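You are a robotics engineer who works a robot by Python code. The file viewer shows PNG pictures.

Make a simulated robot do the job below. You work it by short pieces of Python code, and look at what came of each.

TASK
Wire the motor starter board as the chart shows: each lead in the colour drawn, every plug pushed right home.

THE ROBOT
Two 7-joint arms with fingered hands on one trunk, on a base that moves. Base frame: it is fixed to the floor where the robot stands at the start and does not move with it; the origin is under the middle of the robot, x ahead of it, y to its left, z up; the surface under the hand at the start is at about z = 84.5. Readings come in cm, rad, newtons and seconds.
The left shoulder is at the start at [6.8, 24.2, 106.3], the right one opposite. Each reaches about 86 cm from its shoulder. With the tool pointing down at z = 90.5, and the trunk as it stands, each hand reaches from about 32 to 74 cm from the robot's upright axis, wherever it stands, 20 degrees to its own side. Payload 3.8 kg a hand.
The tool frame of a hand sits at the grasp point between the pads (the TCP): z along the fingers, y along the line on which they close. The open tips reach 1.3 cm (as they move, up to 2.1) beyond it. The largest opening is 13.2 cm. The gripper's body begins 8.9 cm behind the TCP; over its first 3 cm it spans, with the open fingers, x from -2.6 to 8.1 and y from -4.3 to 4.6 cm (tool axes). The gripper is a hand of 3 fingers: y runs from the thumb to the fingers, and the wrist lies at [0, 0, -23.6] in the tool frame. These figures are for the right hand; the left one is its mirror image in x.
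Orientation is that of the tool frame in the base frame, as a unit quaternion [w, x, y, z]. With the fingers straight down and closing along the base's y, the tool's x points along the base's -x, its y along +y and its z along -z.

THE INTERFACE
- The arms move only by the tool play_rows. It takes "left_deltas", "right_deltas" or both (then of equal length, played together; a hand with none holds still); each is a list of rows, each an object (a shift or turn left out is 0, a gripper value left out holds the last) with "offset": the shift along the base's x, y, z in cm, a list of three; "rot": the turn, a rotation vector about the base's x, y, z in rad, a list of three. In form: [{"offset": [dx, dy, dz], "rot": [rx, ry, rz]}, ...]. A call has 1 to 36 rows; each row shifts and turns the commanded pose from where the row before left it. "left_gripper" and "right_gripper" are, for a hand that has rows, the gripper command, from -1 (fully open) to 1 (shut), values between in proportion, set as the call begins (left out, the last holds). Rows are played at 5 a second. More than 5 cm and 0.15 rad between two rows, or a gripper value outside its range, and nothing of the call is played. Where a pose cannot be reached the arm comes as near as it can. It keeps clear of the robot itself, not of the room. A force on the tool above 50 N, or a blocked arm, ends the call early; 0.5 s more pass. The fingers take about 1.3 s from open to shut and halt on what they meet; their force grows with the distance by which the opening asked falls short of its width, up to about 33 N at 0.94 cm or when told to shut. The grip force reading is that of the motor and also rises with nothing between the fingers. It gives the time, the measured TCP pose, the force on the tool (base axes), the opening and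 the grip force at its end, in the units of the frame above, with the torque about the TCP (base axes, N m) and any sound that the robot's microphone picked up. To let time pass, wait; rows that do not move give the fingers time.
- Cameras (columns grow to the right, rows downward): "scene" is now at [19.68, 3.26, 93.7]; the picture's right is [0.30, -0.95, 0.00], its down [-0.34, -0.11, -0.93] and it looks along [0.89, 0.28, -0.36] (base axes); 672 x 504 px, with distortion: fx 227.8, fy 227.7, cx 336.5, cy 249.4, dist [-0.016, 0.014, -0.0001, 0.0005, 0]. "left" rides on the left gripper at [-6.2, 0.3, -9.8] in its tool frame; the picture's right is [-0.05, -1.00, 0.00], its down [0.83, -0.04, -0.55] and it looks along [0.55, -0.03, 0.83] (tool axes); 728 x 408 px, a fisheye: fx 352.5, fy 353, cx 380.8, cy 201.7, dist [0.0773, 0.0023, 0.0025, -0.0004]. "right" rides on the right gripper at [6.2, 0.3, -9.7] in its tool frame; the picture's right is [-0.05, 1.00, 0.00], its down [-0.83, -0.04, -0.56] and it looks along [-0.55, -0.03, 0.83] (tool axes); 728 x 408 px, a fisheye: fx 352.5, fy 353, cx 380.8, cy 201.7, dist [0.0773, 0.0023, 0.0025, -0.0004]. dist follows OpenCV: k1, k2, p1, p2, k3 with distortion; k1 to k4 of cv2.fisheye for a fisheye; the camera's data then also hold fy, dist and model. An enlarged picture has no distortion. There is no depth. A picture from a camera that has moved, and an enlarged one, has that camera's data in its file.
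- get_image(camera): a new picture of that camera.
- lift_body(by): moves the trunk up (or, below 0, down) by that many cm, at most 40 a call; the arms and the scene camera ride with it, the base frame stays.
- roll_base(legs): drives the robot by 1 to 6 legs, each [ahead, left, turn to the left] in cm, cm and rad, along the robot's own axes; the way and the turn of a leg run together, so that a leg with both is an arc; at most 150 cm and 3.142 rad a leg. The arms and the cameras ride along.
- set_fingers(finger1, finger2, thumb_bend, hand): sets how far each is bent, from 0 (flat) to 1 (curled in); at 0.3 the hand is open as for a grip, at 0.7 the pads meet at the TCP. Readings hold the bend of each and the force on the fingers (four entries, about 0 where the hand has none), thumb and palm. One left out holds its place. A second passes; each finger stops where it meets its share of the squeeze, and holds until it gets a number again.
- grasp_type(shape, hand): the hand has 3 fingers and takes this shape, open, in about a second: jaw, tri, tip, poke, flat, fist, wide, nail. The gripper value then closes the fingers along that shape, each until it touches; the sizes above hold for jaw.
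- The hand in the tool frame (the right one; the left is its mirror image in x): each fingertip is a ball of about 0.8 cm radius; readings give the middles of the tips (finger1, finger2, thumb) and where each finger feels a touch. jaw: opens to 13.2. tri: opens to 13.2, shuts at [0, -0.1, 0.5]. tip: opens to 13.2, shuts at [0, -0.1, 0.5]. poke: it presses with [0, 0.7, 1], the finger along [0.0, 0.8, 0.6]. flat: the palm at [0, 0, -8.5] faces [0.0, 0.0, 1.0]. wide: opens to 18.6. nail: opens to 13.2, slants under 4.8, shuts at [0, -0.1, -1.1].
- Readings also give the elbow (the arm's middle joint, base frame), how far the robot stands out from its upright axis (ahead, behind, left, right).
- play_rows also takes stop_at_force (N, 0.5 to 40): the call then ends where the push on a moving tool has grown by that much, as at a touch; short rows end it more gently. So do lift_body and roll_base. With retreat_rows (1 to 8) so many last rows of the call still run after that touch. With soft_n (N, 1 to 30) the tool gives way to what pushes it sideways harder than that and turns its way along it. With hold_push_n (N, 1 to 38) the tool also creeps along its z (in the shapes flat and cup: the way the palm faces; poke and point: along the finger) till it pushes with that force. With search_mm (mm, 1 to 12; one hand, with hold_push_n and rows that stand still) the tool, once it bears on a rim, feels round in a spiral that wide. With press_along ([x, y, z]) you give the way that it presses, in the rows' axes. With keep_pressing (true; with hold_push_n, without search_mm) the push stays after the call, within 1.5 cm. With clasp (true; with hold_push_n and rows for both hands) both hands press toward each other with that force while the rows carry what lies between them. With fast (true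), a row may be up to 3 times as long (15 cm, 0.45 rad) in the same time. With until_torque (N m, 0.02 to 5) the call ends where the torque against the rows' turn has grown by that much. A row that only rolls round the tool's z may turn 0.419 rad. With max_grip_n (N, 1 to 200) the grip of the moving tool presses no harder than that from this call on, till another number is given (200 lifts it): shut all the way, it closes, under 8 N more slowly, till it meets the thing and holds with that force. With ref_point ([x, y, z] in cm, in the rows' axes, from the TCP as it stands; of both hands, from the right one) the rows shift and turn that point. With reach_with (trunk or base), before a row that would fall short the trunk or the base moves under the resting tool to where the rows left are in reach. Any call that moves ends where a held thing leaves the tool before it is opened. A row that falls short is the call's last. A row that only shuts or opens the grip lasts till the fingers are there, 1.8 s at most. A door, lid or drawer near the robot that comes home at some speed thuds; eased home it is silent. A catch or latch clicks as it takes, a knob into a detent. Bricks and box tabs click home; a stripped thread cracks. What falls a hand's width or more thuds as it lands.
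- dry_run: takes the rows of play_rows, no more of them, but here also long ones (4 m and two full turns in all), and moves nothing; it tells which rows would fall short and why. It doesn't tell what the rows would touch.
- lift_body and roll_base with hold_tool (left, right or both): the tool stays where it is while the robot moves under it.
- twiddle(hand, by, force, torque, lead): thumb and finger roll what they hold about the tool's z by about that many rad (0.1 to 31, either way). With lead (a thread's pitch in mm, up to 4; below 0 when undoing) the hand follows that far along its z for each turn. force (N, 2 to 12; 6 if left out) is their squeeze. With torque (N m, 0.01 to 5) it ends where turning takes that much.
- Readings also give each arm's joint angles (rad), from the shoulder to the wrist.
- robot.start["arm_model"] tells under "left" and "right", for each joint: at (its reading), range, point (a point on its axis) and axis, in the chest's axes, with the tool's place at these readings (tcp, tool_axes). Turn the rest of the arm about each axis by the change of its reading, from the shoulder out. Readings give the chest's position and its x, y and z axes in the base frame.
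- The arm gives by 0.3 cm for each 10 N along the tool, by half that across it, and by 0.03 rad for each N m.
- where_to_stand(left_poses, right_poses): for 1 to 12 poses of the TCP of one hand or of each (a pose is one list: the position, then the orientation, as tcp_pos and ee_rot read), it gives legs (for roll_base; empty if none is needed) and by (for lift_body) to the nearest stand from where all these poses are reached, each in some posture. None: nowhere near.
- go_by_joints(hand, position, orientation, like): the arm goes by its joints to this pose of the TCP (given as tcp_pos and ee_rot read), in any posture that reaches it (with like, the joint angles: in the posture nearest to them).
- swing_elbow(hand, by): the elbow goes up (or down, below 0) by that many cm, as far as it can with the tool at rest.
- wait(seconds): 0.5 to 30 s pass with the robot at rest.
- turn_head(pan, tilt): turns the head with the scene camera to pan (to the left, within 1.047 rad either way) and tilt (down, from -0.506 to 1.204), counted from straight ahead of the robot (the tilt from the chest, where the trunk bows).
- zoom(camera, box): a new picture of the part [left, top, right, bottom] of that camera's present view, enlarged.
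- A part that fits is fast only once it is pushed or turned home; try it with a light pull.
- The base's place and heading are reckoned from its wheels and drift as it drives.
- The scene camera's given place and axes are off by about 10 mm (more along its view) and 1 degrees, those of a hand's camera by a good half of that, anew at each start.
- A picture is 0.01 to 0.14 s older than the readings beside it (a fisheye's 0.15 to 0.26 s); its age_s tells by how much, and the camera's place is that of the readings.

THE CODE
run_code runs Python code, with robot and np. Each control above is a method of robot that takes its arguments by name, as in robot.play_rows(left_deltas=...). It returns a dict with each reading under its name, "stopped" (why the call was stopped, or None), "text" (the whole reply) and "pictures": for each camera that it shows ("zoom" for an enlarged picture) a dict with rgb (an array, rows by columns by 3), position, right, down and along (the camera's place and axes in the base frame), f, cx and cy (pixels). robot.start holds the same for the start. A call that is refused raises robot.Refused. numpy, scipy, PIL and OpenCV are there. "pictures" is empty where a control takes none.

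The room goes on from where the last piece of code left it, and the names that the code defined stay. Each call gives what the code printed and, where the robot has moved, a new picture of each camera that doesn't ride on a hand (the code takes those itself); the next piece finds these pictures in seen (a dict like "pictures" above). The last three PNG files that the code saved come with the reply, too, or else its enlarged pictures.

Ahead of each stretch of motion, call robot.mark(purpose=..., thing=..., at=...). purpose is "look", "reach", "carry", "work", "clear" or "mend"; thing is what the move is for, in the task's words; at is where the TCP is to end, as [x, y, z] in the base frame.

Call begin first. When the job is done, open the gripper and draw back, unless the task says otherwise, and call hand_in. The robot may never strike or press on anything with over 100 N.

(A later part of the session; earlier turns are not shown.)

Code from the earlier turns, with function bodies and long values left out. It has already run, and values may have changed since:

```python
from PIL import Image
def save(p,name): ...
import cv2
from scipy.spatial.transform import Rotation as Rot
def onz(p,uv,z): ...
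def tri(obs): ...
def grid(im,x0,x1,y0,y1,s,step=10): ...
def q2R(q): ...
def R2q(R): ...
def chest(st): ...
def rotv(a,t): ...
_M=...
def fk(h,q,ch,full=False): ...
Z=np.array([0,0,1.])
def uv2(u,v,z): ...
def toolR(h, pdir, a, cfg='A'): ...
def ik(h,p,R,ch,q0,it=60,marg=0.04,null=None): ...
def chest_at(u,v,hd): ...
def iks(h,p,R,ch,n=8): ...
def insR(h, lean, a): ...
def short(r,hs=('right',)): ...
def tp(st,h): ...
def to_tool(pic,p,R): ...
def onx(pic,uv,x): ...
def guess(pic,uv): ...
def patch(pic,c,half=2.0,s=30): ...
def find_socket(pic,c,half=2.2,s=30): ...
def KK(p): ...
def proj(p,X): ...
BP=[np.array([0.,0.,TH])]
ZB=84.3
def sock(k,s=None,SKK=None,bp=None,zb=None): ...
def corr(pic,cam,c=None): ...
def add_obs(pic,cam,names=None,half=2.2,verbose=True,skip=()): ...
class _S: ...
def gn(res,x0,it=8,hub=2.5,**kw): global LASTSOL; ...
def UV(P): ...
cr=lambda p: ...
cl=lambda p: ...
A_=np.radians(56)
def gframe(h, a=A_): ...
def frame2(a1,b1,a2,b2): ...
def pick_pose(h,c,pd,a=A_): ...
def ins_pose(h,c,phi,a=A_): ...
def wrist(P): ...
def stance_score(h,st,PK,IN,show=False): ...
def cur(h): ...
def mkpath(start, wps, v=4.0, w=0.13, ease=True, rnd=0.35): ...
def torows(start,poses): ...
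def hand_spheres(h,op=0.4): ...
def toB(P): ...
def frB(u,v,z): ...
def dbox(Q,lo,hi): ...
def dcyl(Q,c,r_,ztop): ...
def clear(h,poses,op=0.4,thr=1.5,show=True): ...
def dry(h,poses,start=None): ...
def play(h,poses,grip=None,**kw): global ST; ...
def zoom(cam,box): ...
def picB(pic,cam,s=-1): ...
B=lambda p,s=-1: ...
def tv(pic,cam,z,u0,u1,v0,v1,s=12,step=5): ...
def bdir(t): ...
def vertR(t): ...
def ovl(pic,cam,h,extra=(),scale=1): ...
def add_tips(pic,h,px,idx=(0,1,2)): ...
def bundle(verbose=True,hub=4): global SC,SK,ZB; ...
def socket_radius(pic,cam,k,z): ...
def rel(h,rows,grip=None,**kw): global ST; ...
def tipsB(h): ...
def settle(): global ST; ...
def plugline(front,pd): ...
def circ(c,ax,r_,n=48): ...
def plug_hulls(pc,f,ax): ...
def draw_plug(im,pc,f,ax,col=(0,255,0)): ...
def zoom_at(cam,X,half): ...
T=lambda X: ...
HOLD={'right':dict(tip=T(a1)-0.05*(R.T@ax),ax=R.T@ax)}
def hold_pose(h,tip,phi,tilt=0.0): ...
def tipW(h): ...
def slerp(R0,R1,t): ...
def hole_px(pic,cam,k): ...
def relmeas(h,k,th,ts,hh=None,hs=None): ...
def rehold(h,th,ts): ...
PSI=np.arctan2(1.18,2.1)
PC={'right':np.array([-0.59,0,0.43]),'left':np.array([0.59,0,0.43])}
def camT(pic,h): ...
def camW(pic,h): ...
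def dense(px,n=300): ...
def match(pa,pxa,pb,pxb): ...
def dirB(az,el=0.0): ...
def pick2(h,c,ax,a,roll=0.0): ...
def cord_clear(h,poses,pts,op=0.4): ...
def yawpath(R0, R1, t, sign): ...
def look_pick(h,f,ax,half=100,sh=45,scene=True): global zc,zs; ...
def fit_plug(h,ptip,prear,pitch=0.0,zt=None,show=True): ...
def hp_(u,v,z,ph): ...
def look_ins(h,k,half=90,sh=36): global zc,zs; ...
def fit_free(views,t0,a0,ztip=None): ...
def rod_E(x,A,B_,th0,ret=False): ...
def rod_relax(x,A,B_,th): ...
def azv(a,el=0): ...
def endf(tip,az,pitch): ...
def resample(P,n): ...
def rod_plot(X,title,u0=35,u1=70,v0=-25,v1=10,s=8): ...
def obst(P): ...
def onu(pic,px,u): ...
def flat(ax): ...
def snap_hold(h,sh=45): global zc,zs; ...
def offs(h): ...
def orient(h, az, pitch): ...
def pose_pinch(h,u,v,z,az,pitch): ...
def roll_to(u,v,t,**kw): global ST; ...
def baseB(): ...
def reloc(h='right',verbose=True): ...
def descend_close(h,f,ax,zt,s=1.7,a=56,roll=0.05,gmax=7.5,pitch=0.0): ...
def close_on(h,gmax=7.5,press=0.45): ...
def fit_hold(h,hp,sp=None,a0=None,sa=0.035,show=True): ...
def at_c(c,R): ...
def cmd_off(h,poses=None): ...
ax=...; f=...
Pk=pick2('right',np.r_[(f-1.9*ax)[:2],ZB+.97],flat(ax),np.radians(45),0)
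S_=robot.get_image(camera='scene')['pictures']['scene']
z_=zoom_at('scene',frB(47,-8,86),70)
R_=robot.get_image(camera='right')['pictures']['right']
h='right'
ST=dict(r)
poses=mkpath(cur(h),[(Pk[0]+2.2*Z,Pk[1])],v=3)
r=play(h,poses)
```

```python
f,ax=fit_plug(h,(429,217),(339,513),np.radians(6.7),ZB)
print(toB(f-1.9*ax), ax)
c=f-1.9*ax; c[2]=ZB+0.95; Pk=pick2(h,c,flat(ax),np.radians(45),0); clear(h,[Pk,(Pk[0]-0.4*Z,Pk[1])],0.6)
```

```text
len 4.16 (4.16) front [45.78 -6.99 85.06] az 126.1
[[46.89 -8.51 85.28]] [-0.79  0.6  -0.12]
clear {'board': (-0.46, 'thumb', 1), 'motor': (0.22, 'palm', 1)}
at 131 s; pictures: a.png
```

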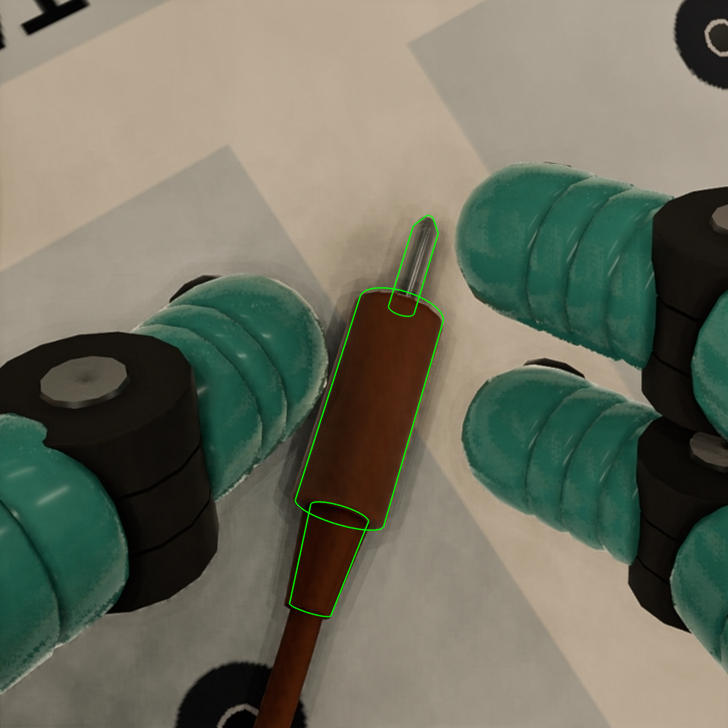

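```python
Pk=descend_close(h,f,ax,ZB,s=2.0,a=44,roll=0)
print(ST['text'][-600:])
```

```text
shift [ 0.38  0.18 -2.15]
stopped: stopped in row 5 (right hand): the force on the tool changed by as much as was asked; the commanded pose now lies on the row's line, as far along as the tool got t 132.4 err [ 0.05 -0.1   0.98] 0.006 F [0.2, -0.1, 1.3] w 1.11 q [ 1.73  1.46 -1.44  1.69  2.48 -1.15 -0.48] elbow [ 37.38 -44.62 111.09]
[87.19 85.73 85.6 ] [None, None, [-0.51, -1.78, 1.52]] [0.0, 0.0, 0.0, 0.0, 1.3, 0.0]
s: [1.731, 1.464, -1.438, 1.686, 2.477, -1.154, -0.482]
right_elbow: [49.05, -31.34, 111.09]
right joints allow a turn about the tool's z of: [3.665, -2.618]
trunk travel left (down, up): [-37.8, 10.4]
robot x, y, heading: [-2.48, -6.87, 0.638]
stands out: [57.5, 28.0, 56.0, 57.4]
chest position: [0.81, -4.71, 107.77]
chest axes: [[0.7203, 0.5317, -0.4454], [-0.5939, 0.8045, 0.0], [0.3584, 0.2645, 0.8953]]
head pan, tilt: [-0.3, 0.36]
stopped in row 5 (right hand): the force on the tool changed by as much as was asked; the commanded pose now lies on the row's line, as far along as the tool got
at 132 s; pictures: scene
```

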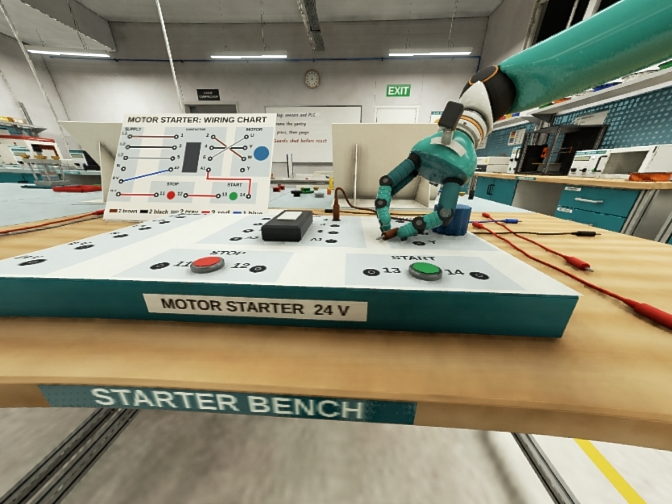

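```python
look_pick(h,f,ax,100,30); print(ST['right_fingertips'],tipsB(h))
```

```text
hand px tip,rear,tail [435.25 201.79 329.17 527.01 294.12 634.49]
[[1.22, 1.4, 0.5], [-1.15, 1.39, 0.53], [0.05, -1.51, 0.34]] [[46.25 -7.16 87.19]
 [48.04 -7.66 85.73]
 [45.76 -9.82 85.6 ]]
at 132 s; pictures: a.png, b.png
```

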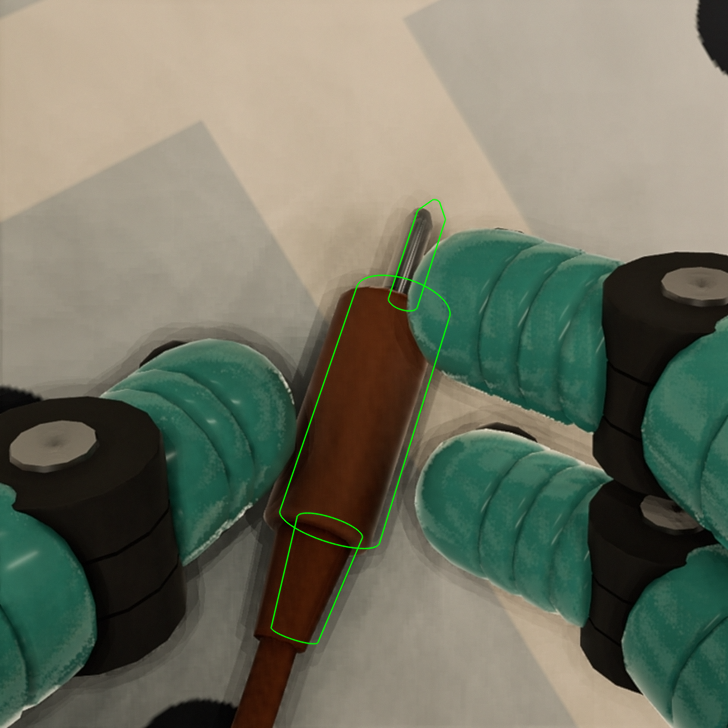

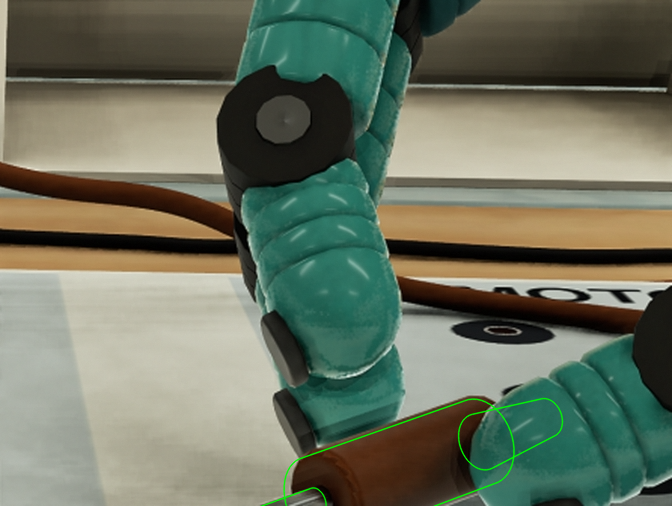

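```python
close_on(h,14,0.3)
zc=zoom(h,[270,60,490,280]); save(zc,'a.png'); zs=zoom_at('scene',cur(h)[0]-0.8*Z,30); save(zs,'b.png')
```

```text
stopped: None t 132.8 posB [46.59 -8.72 86.39] F [-0.7, -2.0, 6.2] w 1.11 ff 0.1 fF [0.1, 0.1, 0.1, 0.0, 5.8, 0.0]
[87.25 85.79 85.59]
stopped: None t 134.0 posB [46.73 -8.6  86.14] F [-0.4, -0.5, 4.8] w 0.18 ff 14.5 fF [0.0, 13.8, 0.1, 0.0, 10.2, 0.1]
[86.73 85.42 85.56] [[1.16, 0.05, 0.19], [-1.17, 1.13, 0.56], [-0.09, -0.79, 0.36]] [None, [-1.19, 0.75, 0.92], [-0.34, -0.37, 0.56]]
at 134 s; pictures: scene, a.png, b.png
```

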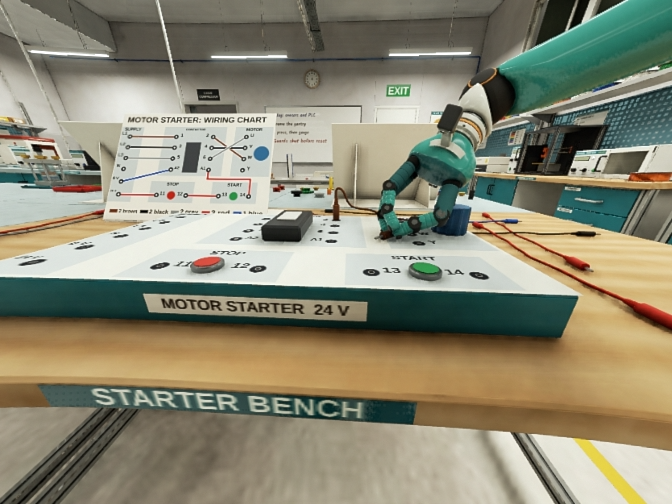

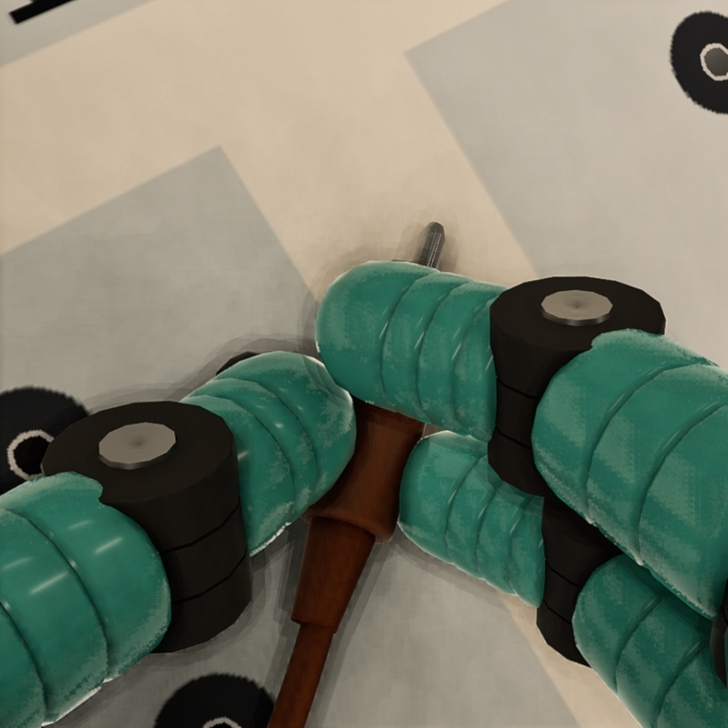

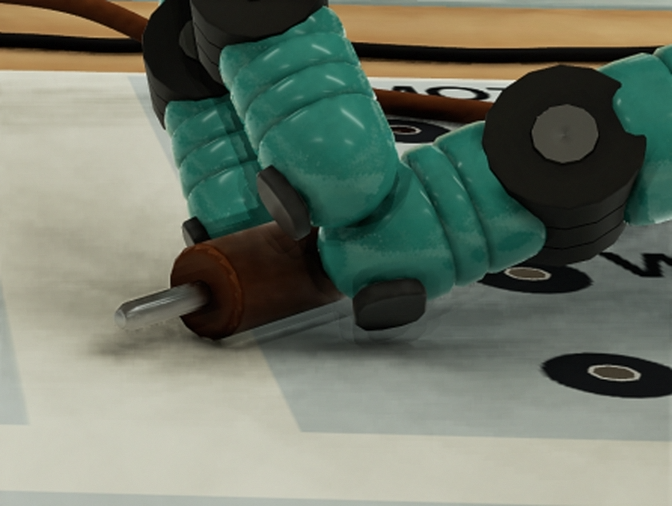

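```python
zl=zoom('left',[270,60,490,280]); save(zl,'a.png')
L_=robot.get_image(camera='left')['pictures']['left']; Image.fromarray(cv2.resize(L_['rgb'],None,fx=1.6,fy=1.6,interpolation=cv2.INTER_CUBIC)).save('b.png')
```

```text
at 134 s; pictures: a.png, b.png
```

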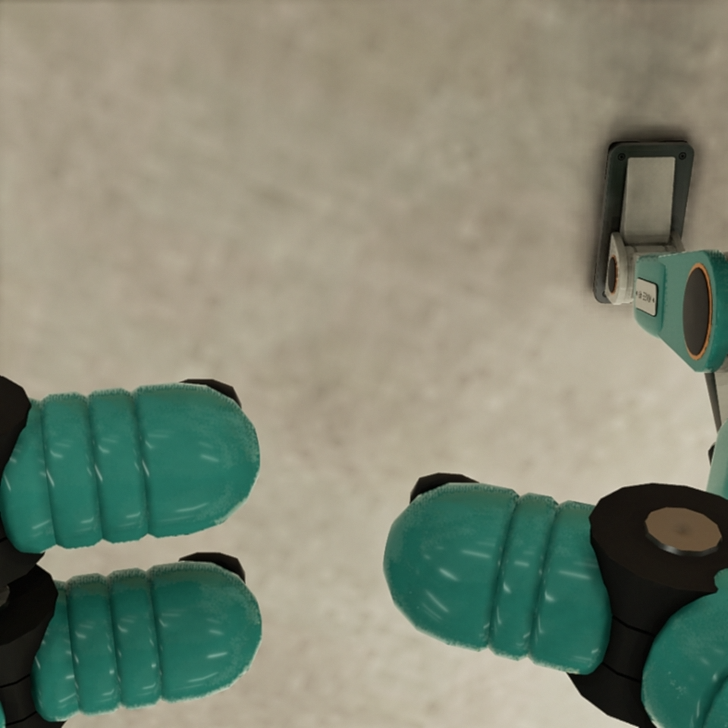

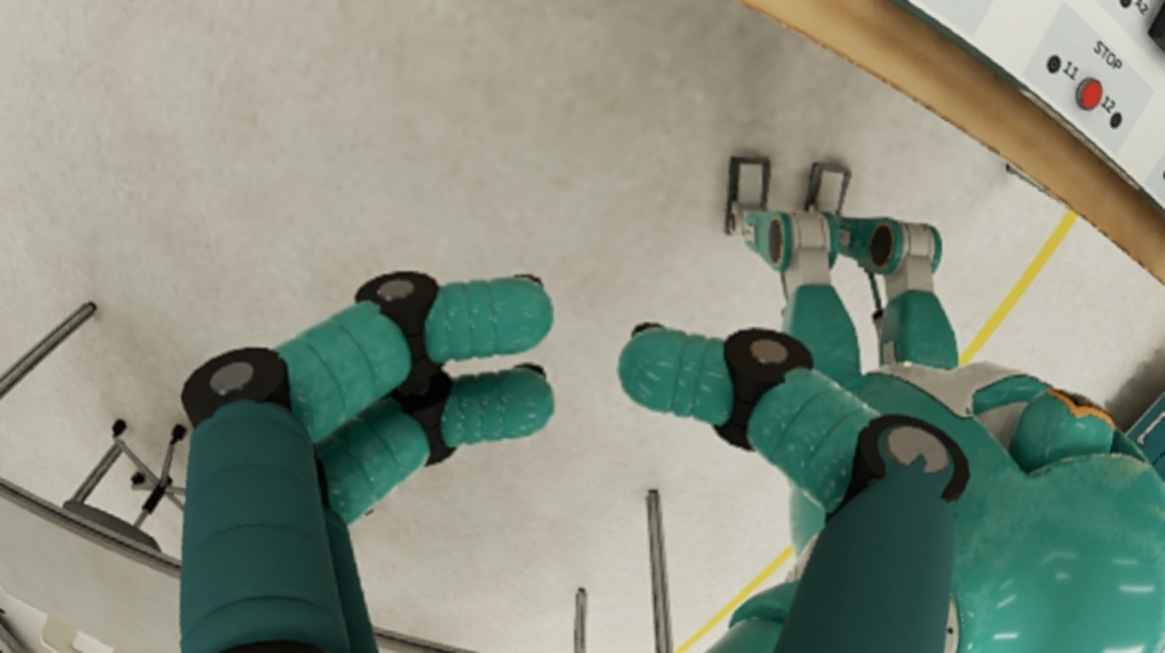

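```python
zc=zoom(h,[270,60,490,280]); zs=zoom_at('scene',cur(h)[0]-0.8*Z,30); save(zc,'c.png')
fit_hold(h,{'tip':(436,223),'rear':(343,522),'tail':(313,622)},{'tip':(118,320),'front':(200,296)},a0=44)
t,aw=tipW(h); print(toB(t),aw, ST['right_fingertips'])
```

```text
tip [1.26 1.04 3.12] ax [0.63 0.31 0.71] a 45.4 pinch from front 2.03 res [ 0.   0.1 -1.1 -0.4  1.3 -0.5  0.9 -0.5  0.  -0.2  0.5 -0.7 -0.4 -0.7]
tip-axis distances [1.19, 1.22] wedge angle 19.4
[[45.   -5.74 85.03]] [-0.82  0.57 -0.02] [[1.16, 0.05, 0.19], [-1.17, 1.13, 0.56], [-0.09, -0.79, 0.36]]
at 134 s; pictures: c.png, a.png, b.png
```

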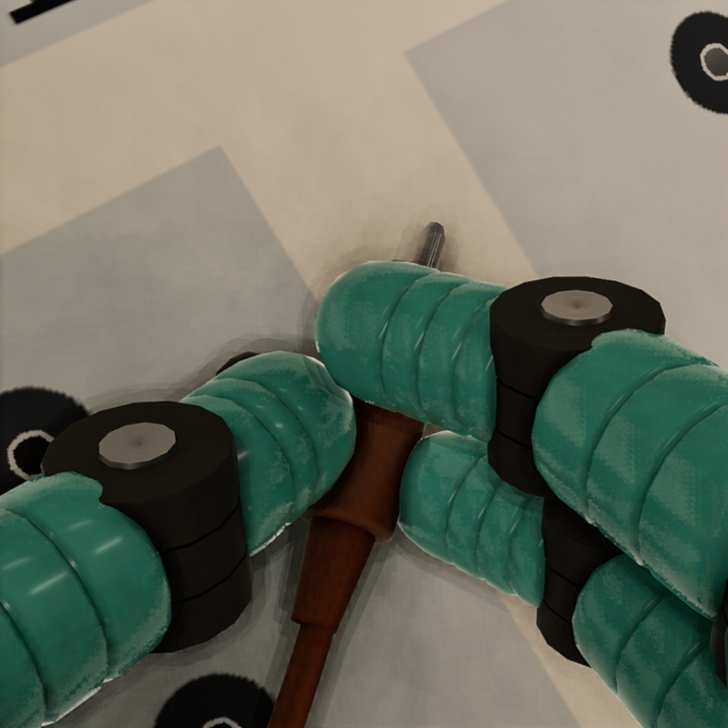

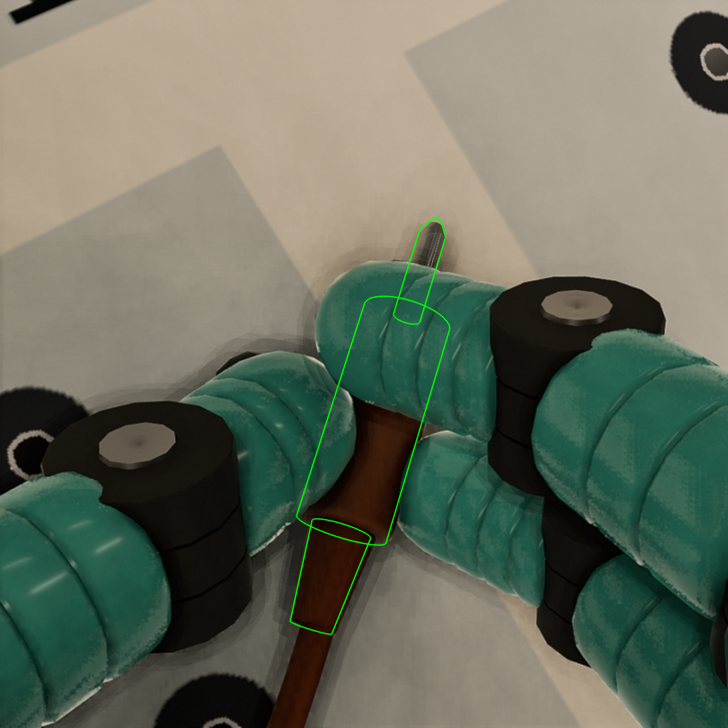

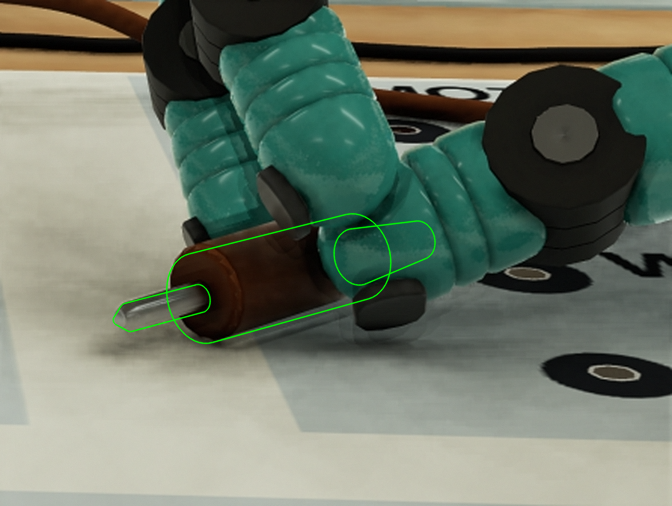

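```python
W_=sock('W')
for ph in (-20,-10,0,10,20,35,72):
    P1=hold_pose(h,W_-0.85*Z,np.radians(ph)); o=clear(h,[P1],0.1,show=False); print(ph,{k:v[:2] for k,v in o.items() if v[0]<1.5}, toB(wrist(P1))[0])
def carry_path(h,k,phi,sign,lift=2.5,above=0.9,n=6,v=3.5,w=0.14,via=None):
    p,R=cur(h); P1=hold_pose(h,sock(k)+above*Z,phi); c0=p+R@PC[h]; c1=P1[0]+P1[1]@PC[h]
    # pitch about the pinch axis, yaw about the vertical
    aw=R@HOLD[h]['ax']; az0=np.arctan2(aw[1],aw[0])-BP[-1][2]; pit0=np.arcsin(-aw[2]); az1=phi+np.pi; d=((az1-az0)*sign)%(2*np.pi)*sign if sign else (az1-az0+np.pi)%(2*np.pi)-np.pi
    Rf=lambda t,s: orient(h,az0+d*t,pit0+(np.pi/2-pit0)*s)
    E0=R@Rf(0,0).T; E1=P1[1]@Rf(1,1).T; print('yaw',round(np.degrees(d)),'resid',Rot.from_matrix(E0).magnitude().round(3),Rot.from_matrix(E1).magnitude().round(3))
    wps=[(p+0.6*lift*Z,R)]
    for t in np.linspace(0,1,n+1)[1:]:
        Rt=slerp(E0,E1,t)@Rf(t,t); c=c0+(c1-c0)*t; c[2]=max(c0[2]+lift,c1[2])*(1)+ (0.0 if t==1 else 0.8*np.sin(np.pi*t)) if t<1 else c1[2]
        if via is not None: c=c+via*np.sin(np.pi*t)
        wps.append((c-Rt@PC[h],Rt))
    return mkpath((p,R),wps,v=v,w=w)
poses=carry_path(h,'W',np.radians(12),+1)
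print(len(poses)); clear(h,poses,0.1); print(dry(h,poses)[:300])
print([round(float((p+R@HOLD[h]['tip'])[2]-ZB),1) for p,R in poses])
```

```text
-20 {'board': (0.23, 'f1')} [ 32.32  -5.82 103.82]
-10 {'board': (0.23, 'f1')} [ 31.59  -8.8  103.82]
0 {'board': (0.23, 'f1'), 'motor': (1.23, 'thumb')} [ 31.39 -11.86 103.82]
10 {'board': (0.23, 'f1'), 'motor': (0.77, 'thumb')} [ 31.72 -14.91 103.82]
20 {'board': (0.23, 'f1'), 'motor': (0.37, 'thumb')} [ 32.58 -17.86 103.82]
35 {'board': (0.23, 'f1'), 'motor': (-0.02, 'thumb')} [ 34.79 -21.89 103.82]
72 {'board': (0.23, 'f1'), 'motor': (0.46, 'thumb')} [ 43.92 -28.35 103.82]
Traceback (most recent call last):
  File "code113", line 16, in <module>
    poses=carry_path(h,'W',np.radians(12),+1)
  File "code113", line 9, in carry_path
    E0=R@Rf(0,0).T; E1=P1[1]@Rf(1,1).T; print('yaw',round(np.degrees(d)),'resid',Rot.from_matrix(E0).magnitude().round(3),Rot.from_matrix(E1).magnitude().round(3))
                                                                                 ^^^^^^^^^^^^^^^^^^^^^^^^^^^^^^^^^^^^^
AttributeError: 'float' object has no attribute 'round'
at 134 s; pictures: none, as the robot has not moved
```

```python
def carry_path(h,k,phi,sign,lift=2.5,above=0.9,n=6,v=3.5,w=0.14,via=None,arch=0.8,start=None):
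    p,R=start or cur(h); P1=hold_pose(h,sock(k)+above*Z,phi); c0=p+R@PC[h]; c1=P1[0]+P1[1]@PC[h]
    aw=R@HOLD[h]['ax']; az0=np.arctan2(aw[1],aw[0])-BP[-1][2]; pit0=np.arcsin(-aw[2]); az1=phi+np.pi; d=((az1-az0)*sign)%(2*np.pi)*sign if sign else (az1-az0+np.pi)%(2*np.pi)-np.pi
    Rf=lambda t,s: orient(h,az0+d*t,pit0+(np.pi/2-pit0)*s)
    E0=R@Rf(0,0).T; E1=P1[1]@Rf(1,1).T; print('yaw',round(np.degrees(d)),'resid',round(Rot.from_matrix(E0).magnitude(),3),round(Rot.from_matrix(E1).magnitude(),3))
    wps=[(p+0.6*lift*Z,R)]
    for t in np.linspace(0,1,n+1)[1:]:
        Rt=slerp(E0,E1,t)@Rf(t,t); c=c0+(c1-c0)*t; c[2]=(c0[2]+lift)*(1-t)+c1[2]*t+arch*np.sin(np.pi*t)
        if via is not None: c=c+via*np.sin(np.pi*t)
        wps.append((c-Rt@PC[h],Rt))
    return mkpath((p,R),wps,v=v,w=w)
poses=carry_path(h,'W',np.radians(10),+1)
print(len(poses)); clear(h,poses,0.1); print(dry(h,poses)[:300])
print([round(float((p+R@HOLD[h]['tip'])[2]-ZB),1) for p,R in poses])
```

```text
yaw 62 resid 0.04 0.0
16
clear {}
right hand would fall short: row 16 (row 16: joint 4, 6 at its end (1 is at the shoulder); short by 0.3 cm and 0.052 rad; another posture of the arm reaches the last pose; with reach_with the robot looks for a place from which the rows are in reach)
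right fingertips at the last pose, as now bent (ba
[2.0, 2.3, 2.6, 2.6, 2.4, 2.3, 2.1, 2.0, 1.8, 1.6, 1.5, 1.3, 1.1, 1.0, 0.9, 0.9]
at 134 s; pictures: scene
```

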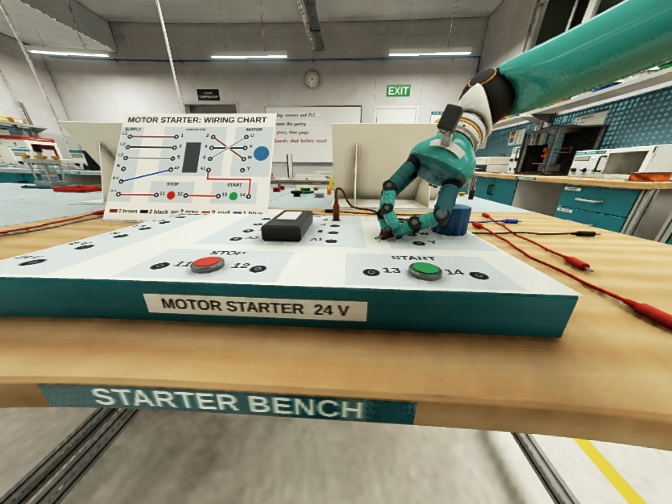

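```python
def simq(h,poses,ch=None,q0=None):
    ch=ch or chest(ST); q=np.array(ST[h+'_joint angles']) if q0 is None else q0; m=_M[h]; worst=0; marg=9
    for p,R in poses:
        q,e=ik(h,p,R,ch,q); worst=max(worst,e); marg=min(marg,np.min(np.minimum(q-m['rg'][:,0],m['rg'][:,1]-q)))
    return np.round(q,2),round(worst,2),round(marg,2)
for ph in (15,20,25,66,72):
    poses=carry_path(h,'W',np.radians(ph),+1); ext=poses+[(poses[-1][0]-2.5*Z,poses[-1][1])]
    o=clear(h,ext[:-1]+[(poses[-1][0]-1.75*Z,poses[-1][1])],0.1,show=False)
    print(ph,dry(h,ext)[:150].replace('\n',' '),simq(h,ext),{k:v for k,v in o.items() if v[0]<1.5})
ch=chest(ST); print(toB(fk(h,np.array(ST['right_joint angles']),ch,True)[2][:2]))
```

```text
yaw 67 resid 0.04 0.0
15 right hand would fall short: row 15 (row 15: joint 4 at its end (1 is at the shoulder); short by 0.2 cm and 0.087 rad; another posture of the arm reac (array([ 2.63,  1.25, -2.53,  2.47,  0.57, -1.02,  0.16]), np.float64(2.29), np.float64(0.04)) {'board': (0.23, 'f1', 16), 'motor': (0.56, 'thumb', 16)}
yaw 72 resid 0.04 0.0
20 right hand would fall short: row 15 (row 15: joint 4 at its end (1 is at the shoulder); short by 0.2 cm and 0.105 rad; another posture of the arm reac (array([ 2.74,  1.26, -2.53,  2.47,  0.46, -0.89,  0.14]), np.float64(7.28), np.float64(0.04)) {'board': (0.23, 'f1', 16), 'motor': (0.37, 'thumb', 16)}
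yaw 77 resid 0.04 0.0
25 every row is in reach right fingertips at the last pose, as now bent (base frame): [[50.1, 1.4, 85.1], [50.0, 3.8, 86.0], [51.2, 1.9, 86.1]] (array([ 2.72,  1.38, -2.53,  2.47,  0.42, -0.82, -0.01]), np.float64(2.28), np.float64(0.04)) {'board': (0.23, 'f1', 17), 'motor': (0.2, 'thumb', 17)}
yaw 118 resid 0.04 0.0
66 every row is in reach right fingertips at the last pose, as now bent (base frame): [[51.5, 1.3, 85.1], [49.7, 3.0, 86.0], [51.9, 2.4, 86.1]] (array([ 1.73,  1.85, -1.58,  2.27,  1.56, -0.37, -2.03]), np.float64(0.03), np.float64(0.16)) {'board': (0.23, 'f1', 20), 'motor': (0.25, 'thumb', 20)}
yaw 124 resid 0.04 0.0
72 every row is in reach right fingertips at the last pose, as now bent (base frame): [[51.6, 1.4, 85.1], [49.7, 2.9, 86.0], [51.9, 2.5, 86.1]] (array([ 1.71,  1.84, -1.56,  2.21,  1.89, -0.4 , -2.42]), np.float64(0.03), np.float64(0.19)) {'board': (0.23, 'f1', 21), 'motor': (0.46, 'thumb', 21)}
[[  6.46 -20.09 106.83]
 [ 11.16 -25.01 107.95]]
at 134 s; pictures: scene
```

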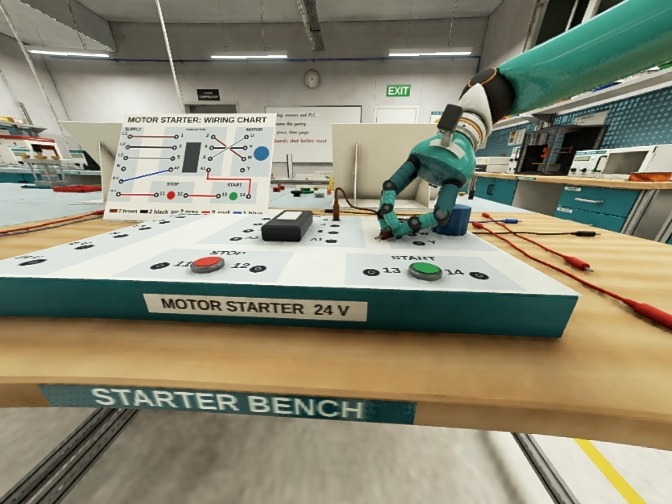

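```python
poses=carry_path(h,'W',np.radians(68),+1,above=0.8,w=0.145)
robot.mark(purpose='carry',thing='brown lead plug to socket W',at=[float(x) for x in poses[-1][0]])
r=play(h,poses); settle(); print(ST['right_fingertips'],ST['right_finger forces'],ST.get('right_touch')); look_ins(h,'W')
```

```text
yaw 120 resid 0.04 0.0
stopped: None t 138.5 err [-0.05 -0.14 -0.15] 0.006 F [-0.5, 0.2, 0.0] w 0.09 q [ 1.72  1.88 -1.5   2.26  1.76 -0.42 -2.21] elbow [ 27.83 -52.46 115.88]
[[1.19, 0.28, 0.32], [-1.15, 0.96, 0.64], [0.04, -0.85, 0.38]] [0.1, 4.8, 0.0, 0.1, 5.2, 0.0] [None, [-1.02, 0.44, 0.79], [-0.44, -0.45, 0.58]]
tip px [355.76 329.8 ] tail px [202.6  825.46] socket px [363.99 276.4 ]
tip px [334.85 310.97] tail px [380.92 -39.56] socket px [323.16 349.79]
at 139 s; pictures: scene, a.png, b.png
```

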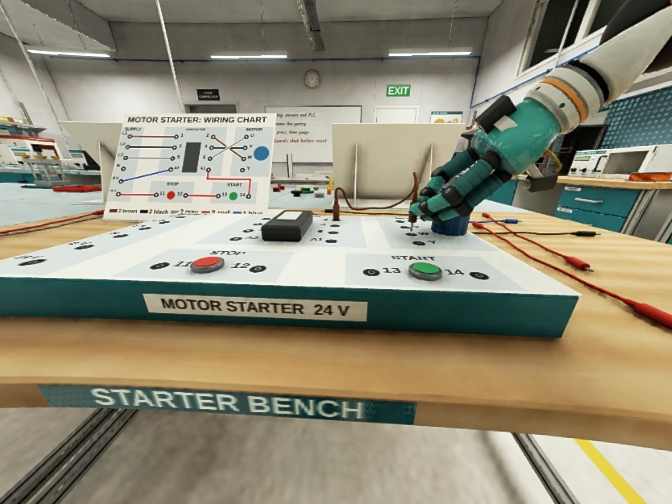

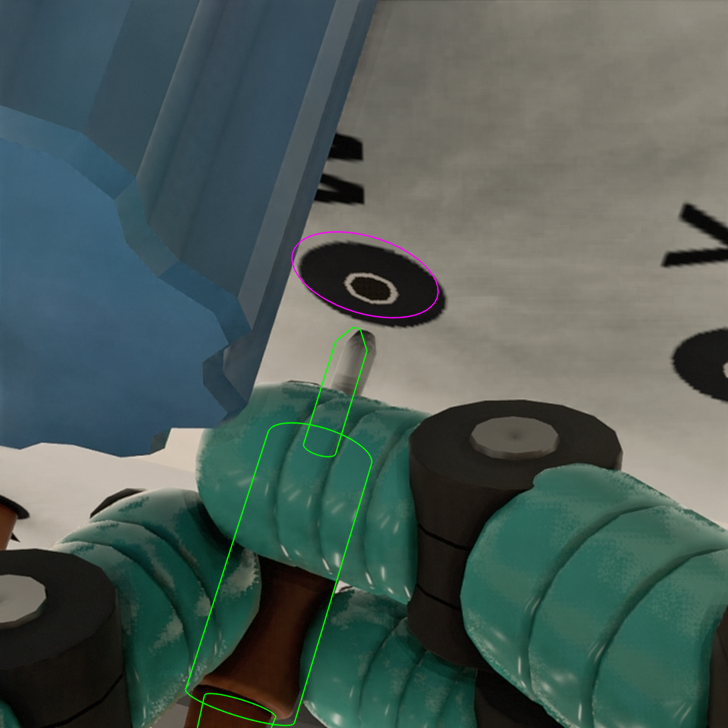

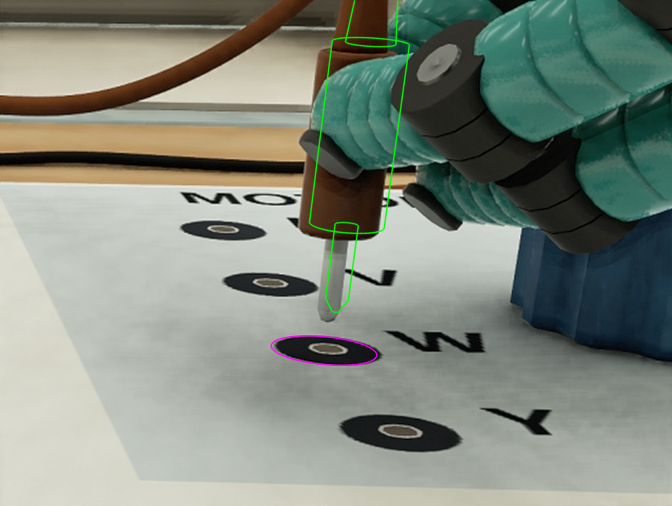

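```python
d=relmeas(h,'W',(365,332),(327,321),hh=(371,288.5),hs=(327.5,349)); print(d, cmd_off(h))
```

```text
hole px (371, 288.5) (327.5, 349) errs [0.02, 0.02] [0.02, 0.02] hole-tip (u,v,z) [ 0.06 -0.08 -0.47] hole vs model [ 0.06 -0.05  0.02] tip vs model [ 0.05  0.11 -0.17]
[ 0.08 -0.06 -0.47] [ 0.02  0.04 -0.  ]
at 139 s; pictures: scene
```

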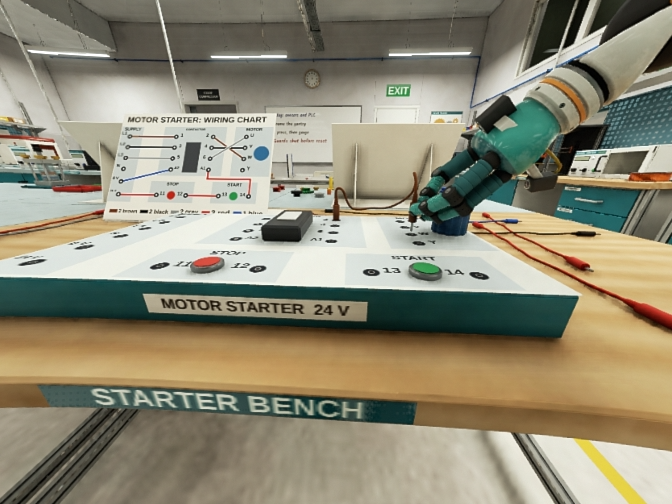

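```python
rehold(h,(365,332),(327,321))
robot.mark(purpose='work',thing='brown lead plug into socket W',at=[float(x) for x in cur(h)[0]+d-1.38*Z])
z0=cur(h)[0][2]
r=rel(h,[np.r_[d[:2],-0.25],-0.3*Z,-0.3*Z,-0.3*Z,-0.2*Z,-0.15*Z],stop_at_force=3.0); settle()
print(z0-cur(h)[0][2],ST['right_mean force'],ST['right_finger forces'],ST['right_fingertips']); look_ins(h,'W')
```

```text
stopped: stopped in row 6 (right hand): the force on the tool changed by as much as was asked; the commanded pose now lies on the row's line, as far along as the tool got t 140.7 posB [ 48.89 -12.64  87.58] F [0.1, -0.5, 1.8] w 0.08 ff 9.3 fF [0.0, 6.2, 0.1, 0.1, 7.0, 0.1]
0.9300000000000068 [-0.44, 0.2, 1.44] [0.0, 5.1, 0.1, 0.0, 5.6, 0.0] [[1.08, 0.34, 0.32], [-1.17, 0.99, 0.61], [0.04, -0.76, 0.38]]
tip px [344.98 327.09] tail px [193.44 815.49] socket px [333.98 361.53]
tip px [335.65 301.93] tail px [379.9  -39.24] socket px [342.02 275.76]
at 141 s; pictures: scene, a.png, b.png
```

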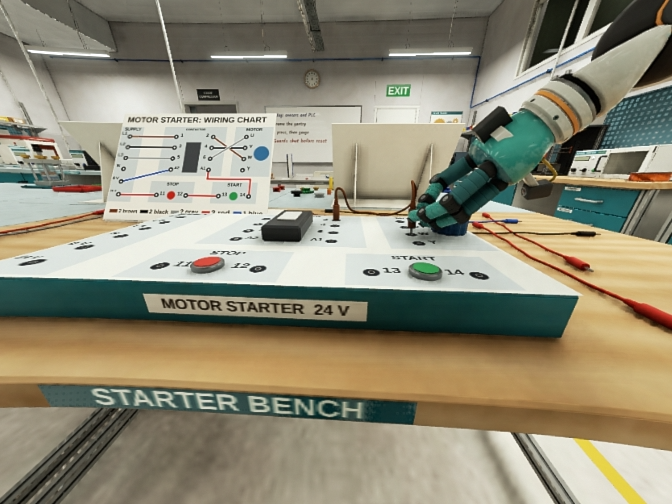

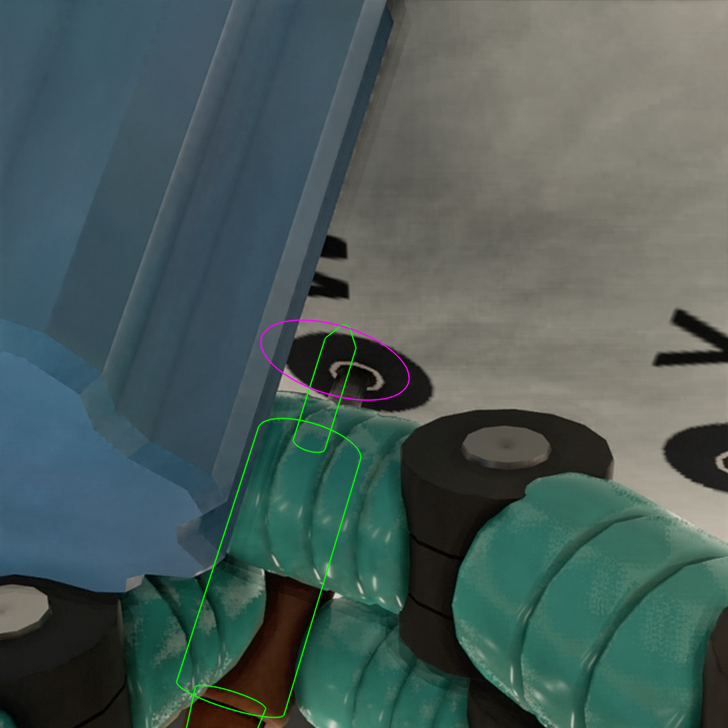

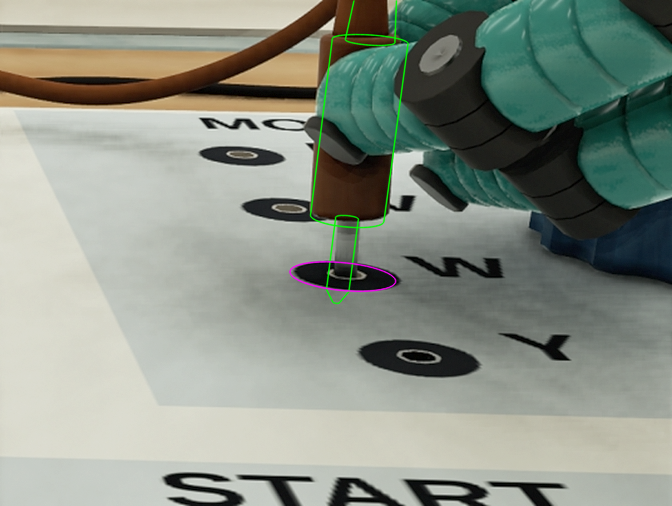

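```python
e=bdir(np.radians(250)); z0=cur(h)[0][2]
r=rel(h,[0.28*e-0.1*Z,-0.2*Z,-0.2*Z,-0.15*Z,-0.1*Z],stop_at_force=4.0); settle()
print(z0-cur(h)[0][2],ST['right_mean force'],ST['right_finger forces'],ST['right_fingertips']); look_ins(h,'W')
```

```text
stopped: stopped in row 5 (right hand): the force on the tool changed by as much as was asked; the commanded pose now lies on the row's line, as far along as the tool got t 142.9 posB [ 48.8  -13.    87.24] F [-1.4, 0.4, 2.0] w 0.08 ff 14.0 fF [0.1, 8.5, 0.0, 0.0, 9.6, 0.0]
0.3299999999999983 [-2.03, -0.72, 0.97] [0.0, 4.5, 0.0, 0.0, 5.1, 0.1] [[1.2, 0.28, 0.22], [-1.19, 0.93, 0.71], [0.0, -0.75, 0.23]]
tip px [344.41 343.6 ] tail px [193.36 830.45] socket px [318.61 420.29]
tip px [329.85 305.46] tail px [375.44 -34.49] socket px [313.06 257.26]
at 143 s; pictures: scene, a.png, b.png
```

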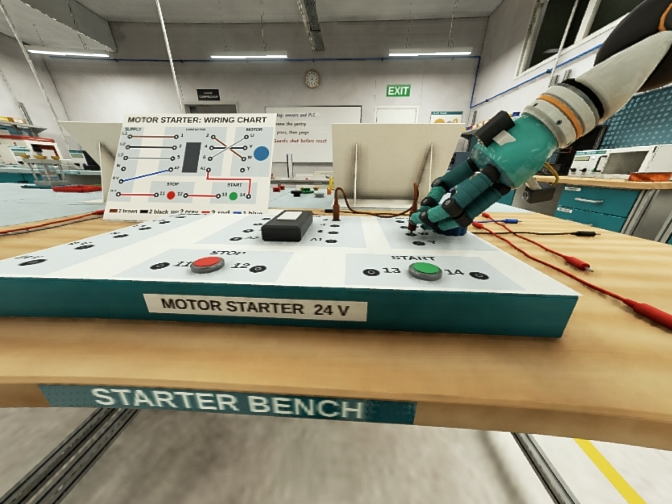

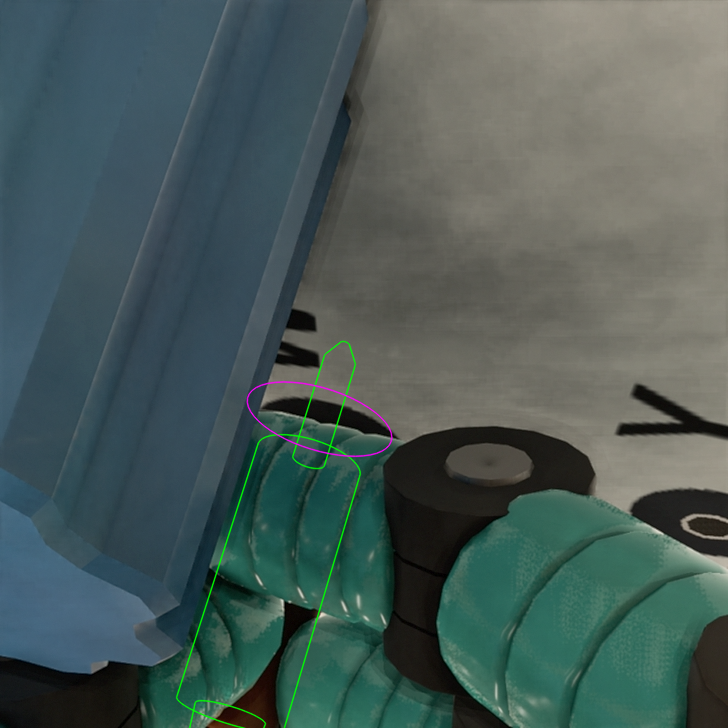

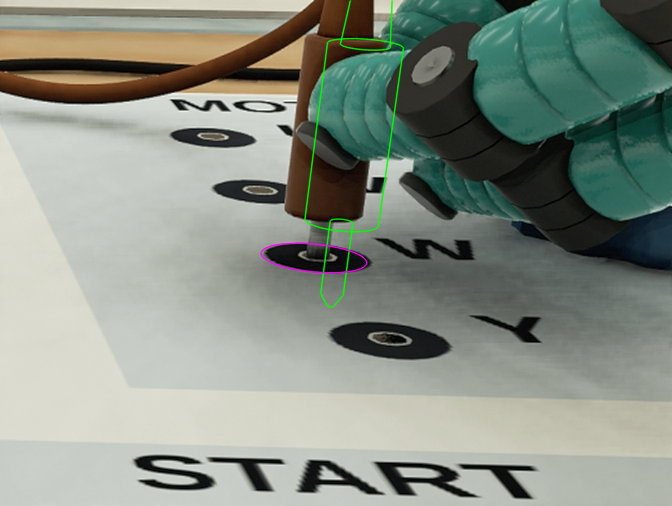

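```python
def push_pose(h,k,hf,phi,a=65,s=2.2,dxy=np.zeros(3),wo=0.05):
    p_,n_,w_=gframe(h,np.radians(a)); R=frame2(p_,w_,-Z,bdir(phi+np.pi)); c=sock(k)+dxy*[1,1,0]+(hf+s)*Z-wo*(R@w_)
    return c-R@PC[h],R
phi=np.radians(68); P2=push_pose(h,'W',0.6,phi,dxy=np.array([0.06,-0.05,0]))
poses=[cur(h)]+mkpath(cur(h),[P2],v=0.6,w=0.12); clear(h,poses,0.35); clear(h,[(P2[0]-0.6*Z,P2[1])],0.0); print(dry(h,poses+[(P2[0]-2*Z,P2[1])])[:200])
robot.mark(purpose='work',thing='brown lead plug into socket W',at=[float(x) for x in P2[0]-0.6*Z])
r=play(h,poses,grip=0.78); settle()
p,R=cur(h); p_,n_,w_=gframe(h,np.radians(65)); HOLD[h]=dict(tip=R.T@(sock('W')-0.78*Z-p),ax=R.T@(-Z)); look_ins(h,'W'); print(HOLD[h], (HOLD[h]['tip']-PC[h])@np.array([p_,n_,w_]).T)
```

```text
clear {'board': (0.4, 'f1', 0), 'motor': (0.02, 'thumb', 0)}
clear {'board': (0.5, 'f1', 0), 'motor': (1.41, 'thumb', 0)}
every row is in reach
right fingertips at the last pose, as now bent (base frame): [[51.5, 1.6, 84.4], [50.0, 3.5, 84.9], [51.9, 2.9, 85.1]]
stopped: None t 145.6 err [ 0.08  0.12 -0.19] 0.009 F [1.1, -0.2, 0.2] w 1.6 q [ 1.83  1.68 -1.42  2.16  1.66 -0.92 -2.03] elbow [ 32.78 -48.54 114.84]
tip px [362.07 349.88] tail px [253.54 787.94] socket px [349.11 402.18]
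tip px [336.04 303.61] tail px [379.43 -35.87] socket px [342.05 256.59]
{'tip': array([0.68, 0.89, 3.43]), 'ax': array([0.36, 0.21, 0.91])} [3.38 0.15 0.13]
at 146 s; pictures: scene, a.png, b.png
```

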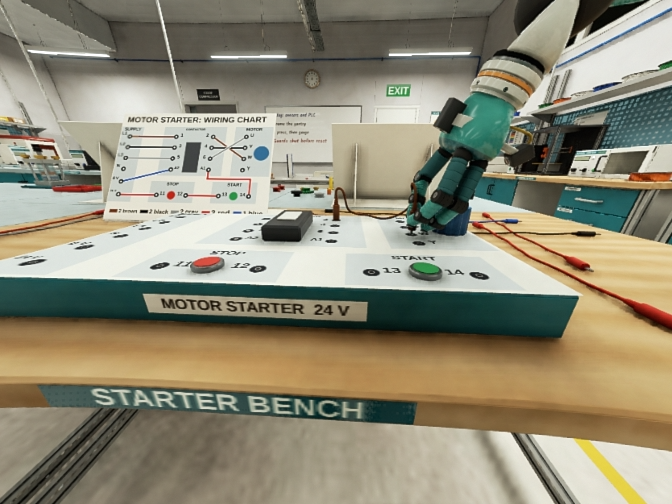

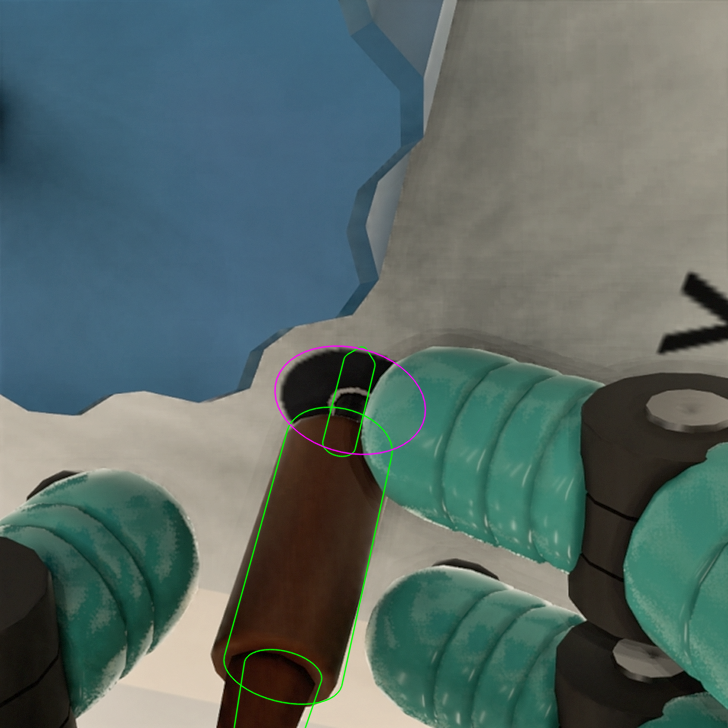

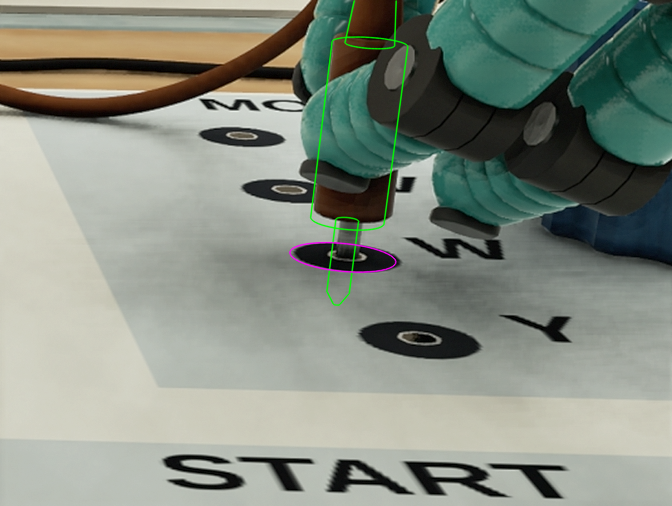

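```python
print(tipsB(h)[:,2]-ZB)
r=rel(h,[0.15*Z]+[np.zeros(3)]*4,grip=1.0,max_grip_n=30); print(ST['right_fingertips'],tipsB(h)[:,2]-ZB)
z0=cur(h)[0][2]
r=rel(h,[-0.3*Z]*6,stop_at_force=20); print([l for l in r['text'].split('\n') if 'heard' in l or 'sound' in l]); print(z0-cur(h)[0][2],ST['right_fingertips'],tipsB(h)[:,2]-ZB)
zs=zoom_at('scene',sock('W')+1.2*Z,30); save(zs,'b.png')
```

```text
[1.5  2.41 2.73]
stopped: None t 147.6 posB [ 49.15 -12.4   87.37] F [-0.3, 0.7, -0.1] w 0.23 ff 14.0 fF [0.1, 5.1, 0.0, 0.0, 6.2, 0.1]
[[1.18, 0.0, 0.39], [-1.28, 1.22, 0.44], [-0.06, -1.03, 0.34]] [2.08 2.67 2.79]
stopped: None t 149.2 posB [ 49.3  -12.18  86.39] F [-0.7, 0.7, 16.9] w 0.35 ff 29.7 fF [0.0, 22.7, 0.1, 0.0, 31.4, 0.0]
['heard: snap']
0.980000000000004 [[1.25, -0.38, 0.17], [-1.28, 1.22, 0.44], [-0.03, -0.73, 0.12]] [1.34 1.7  1.94]
at 149 s; pictures: scene, b.png
```

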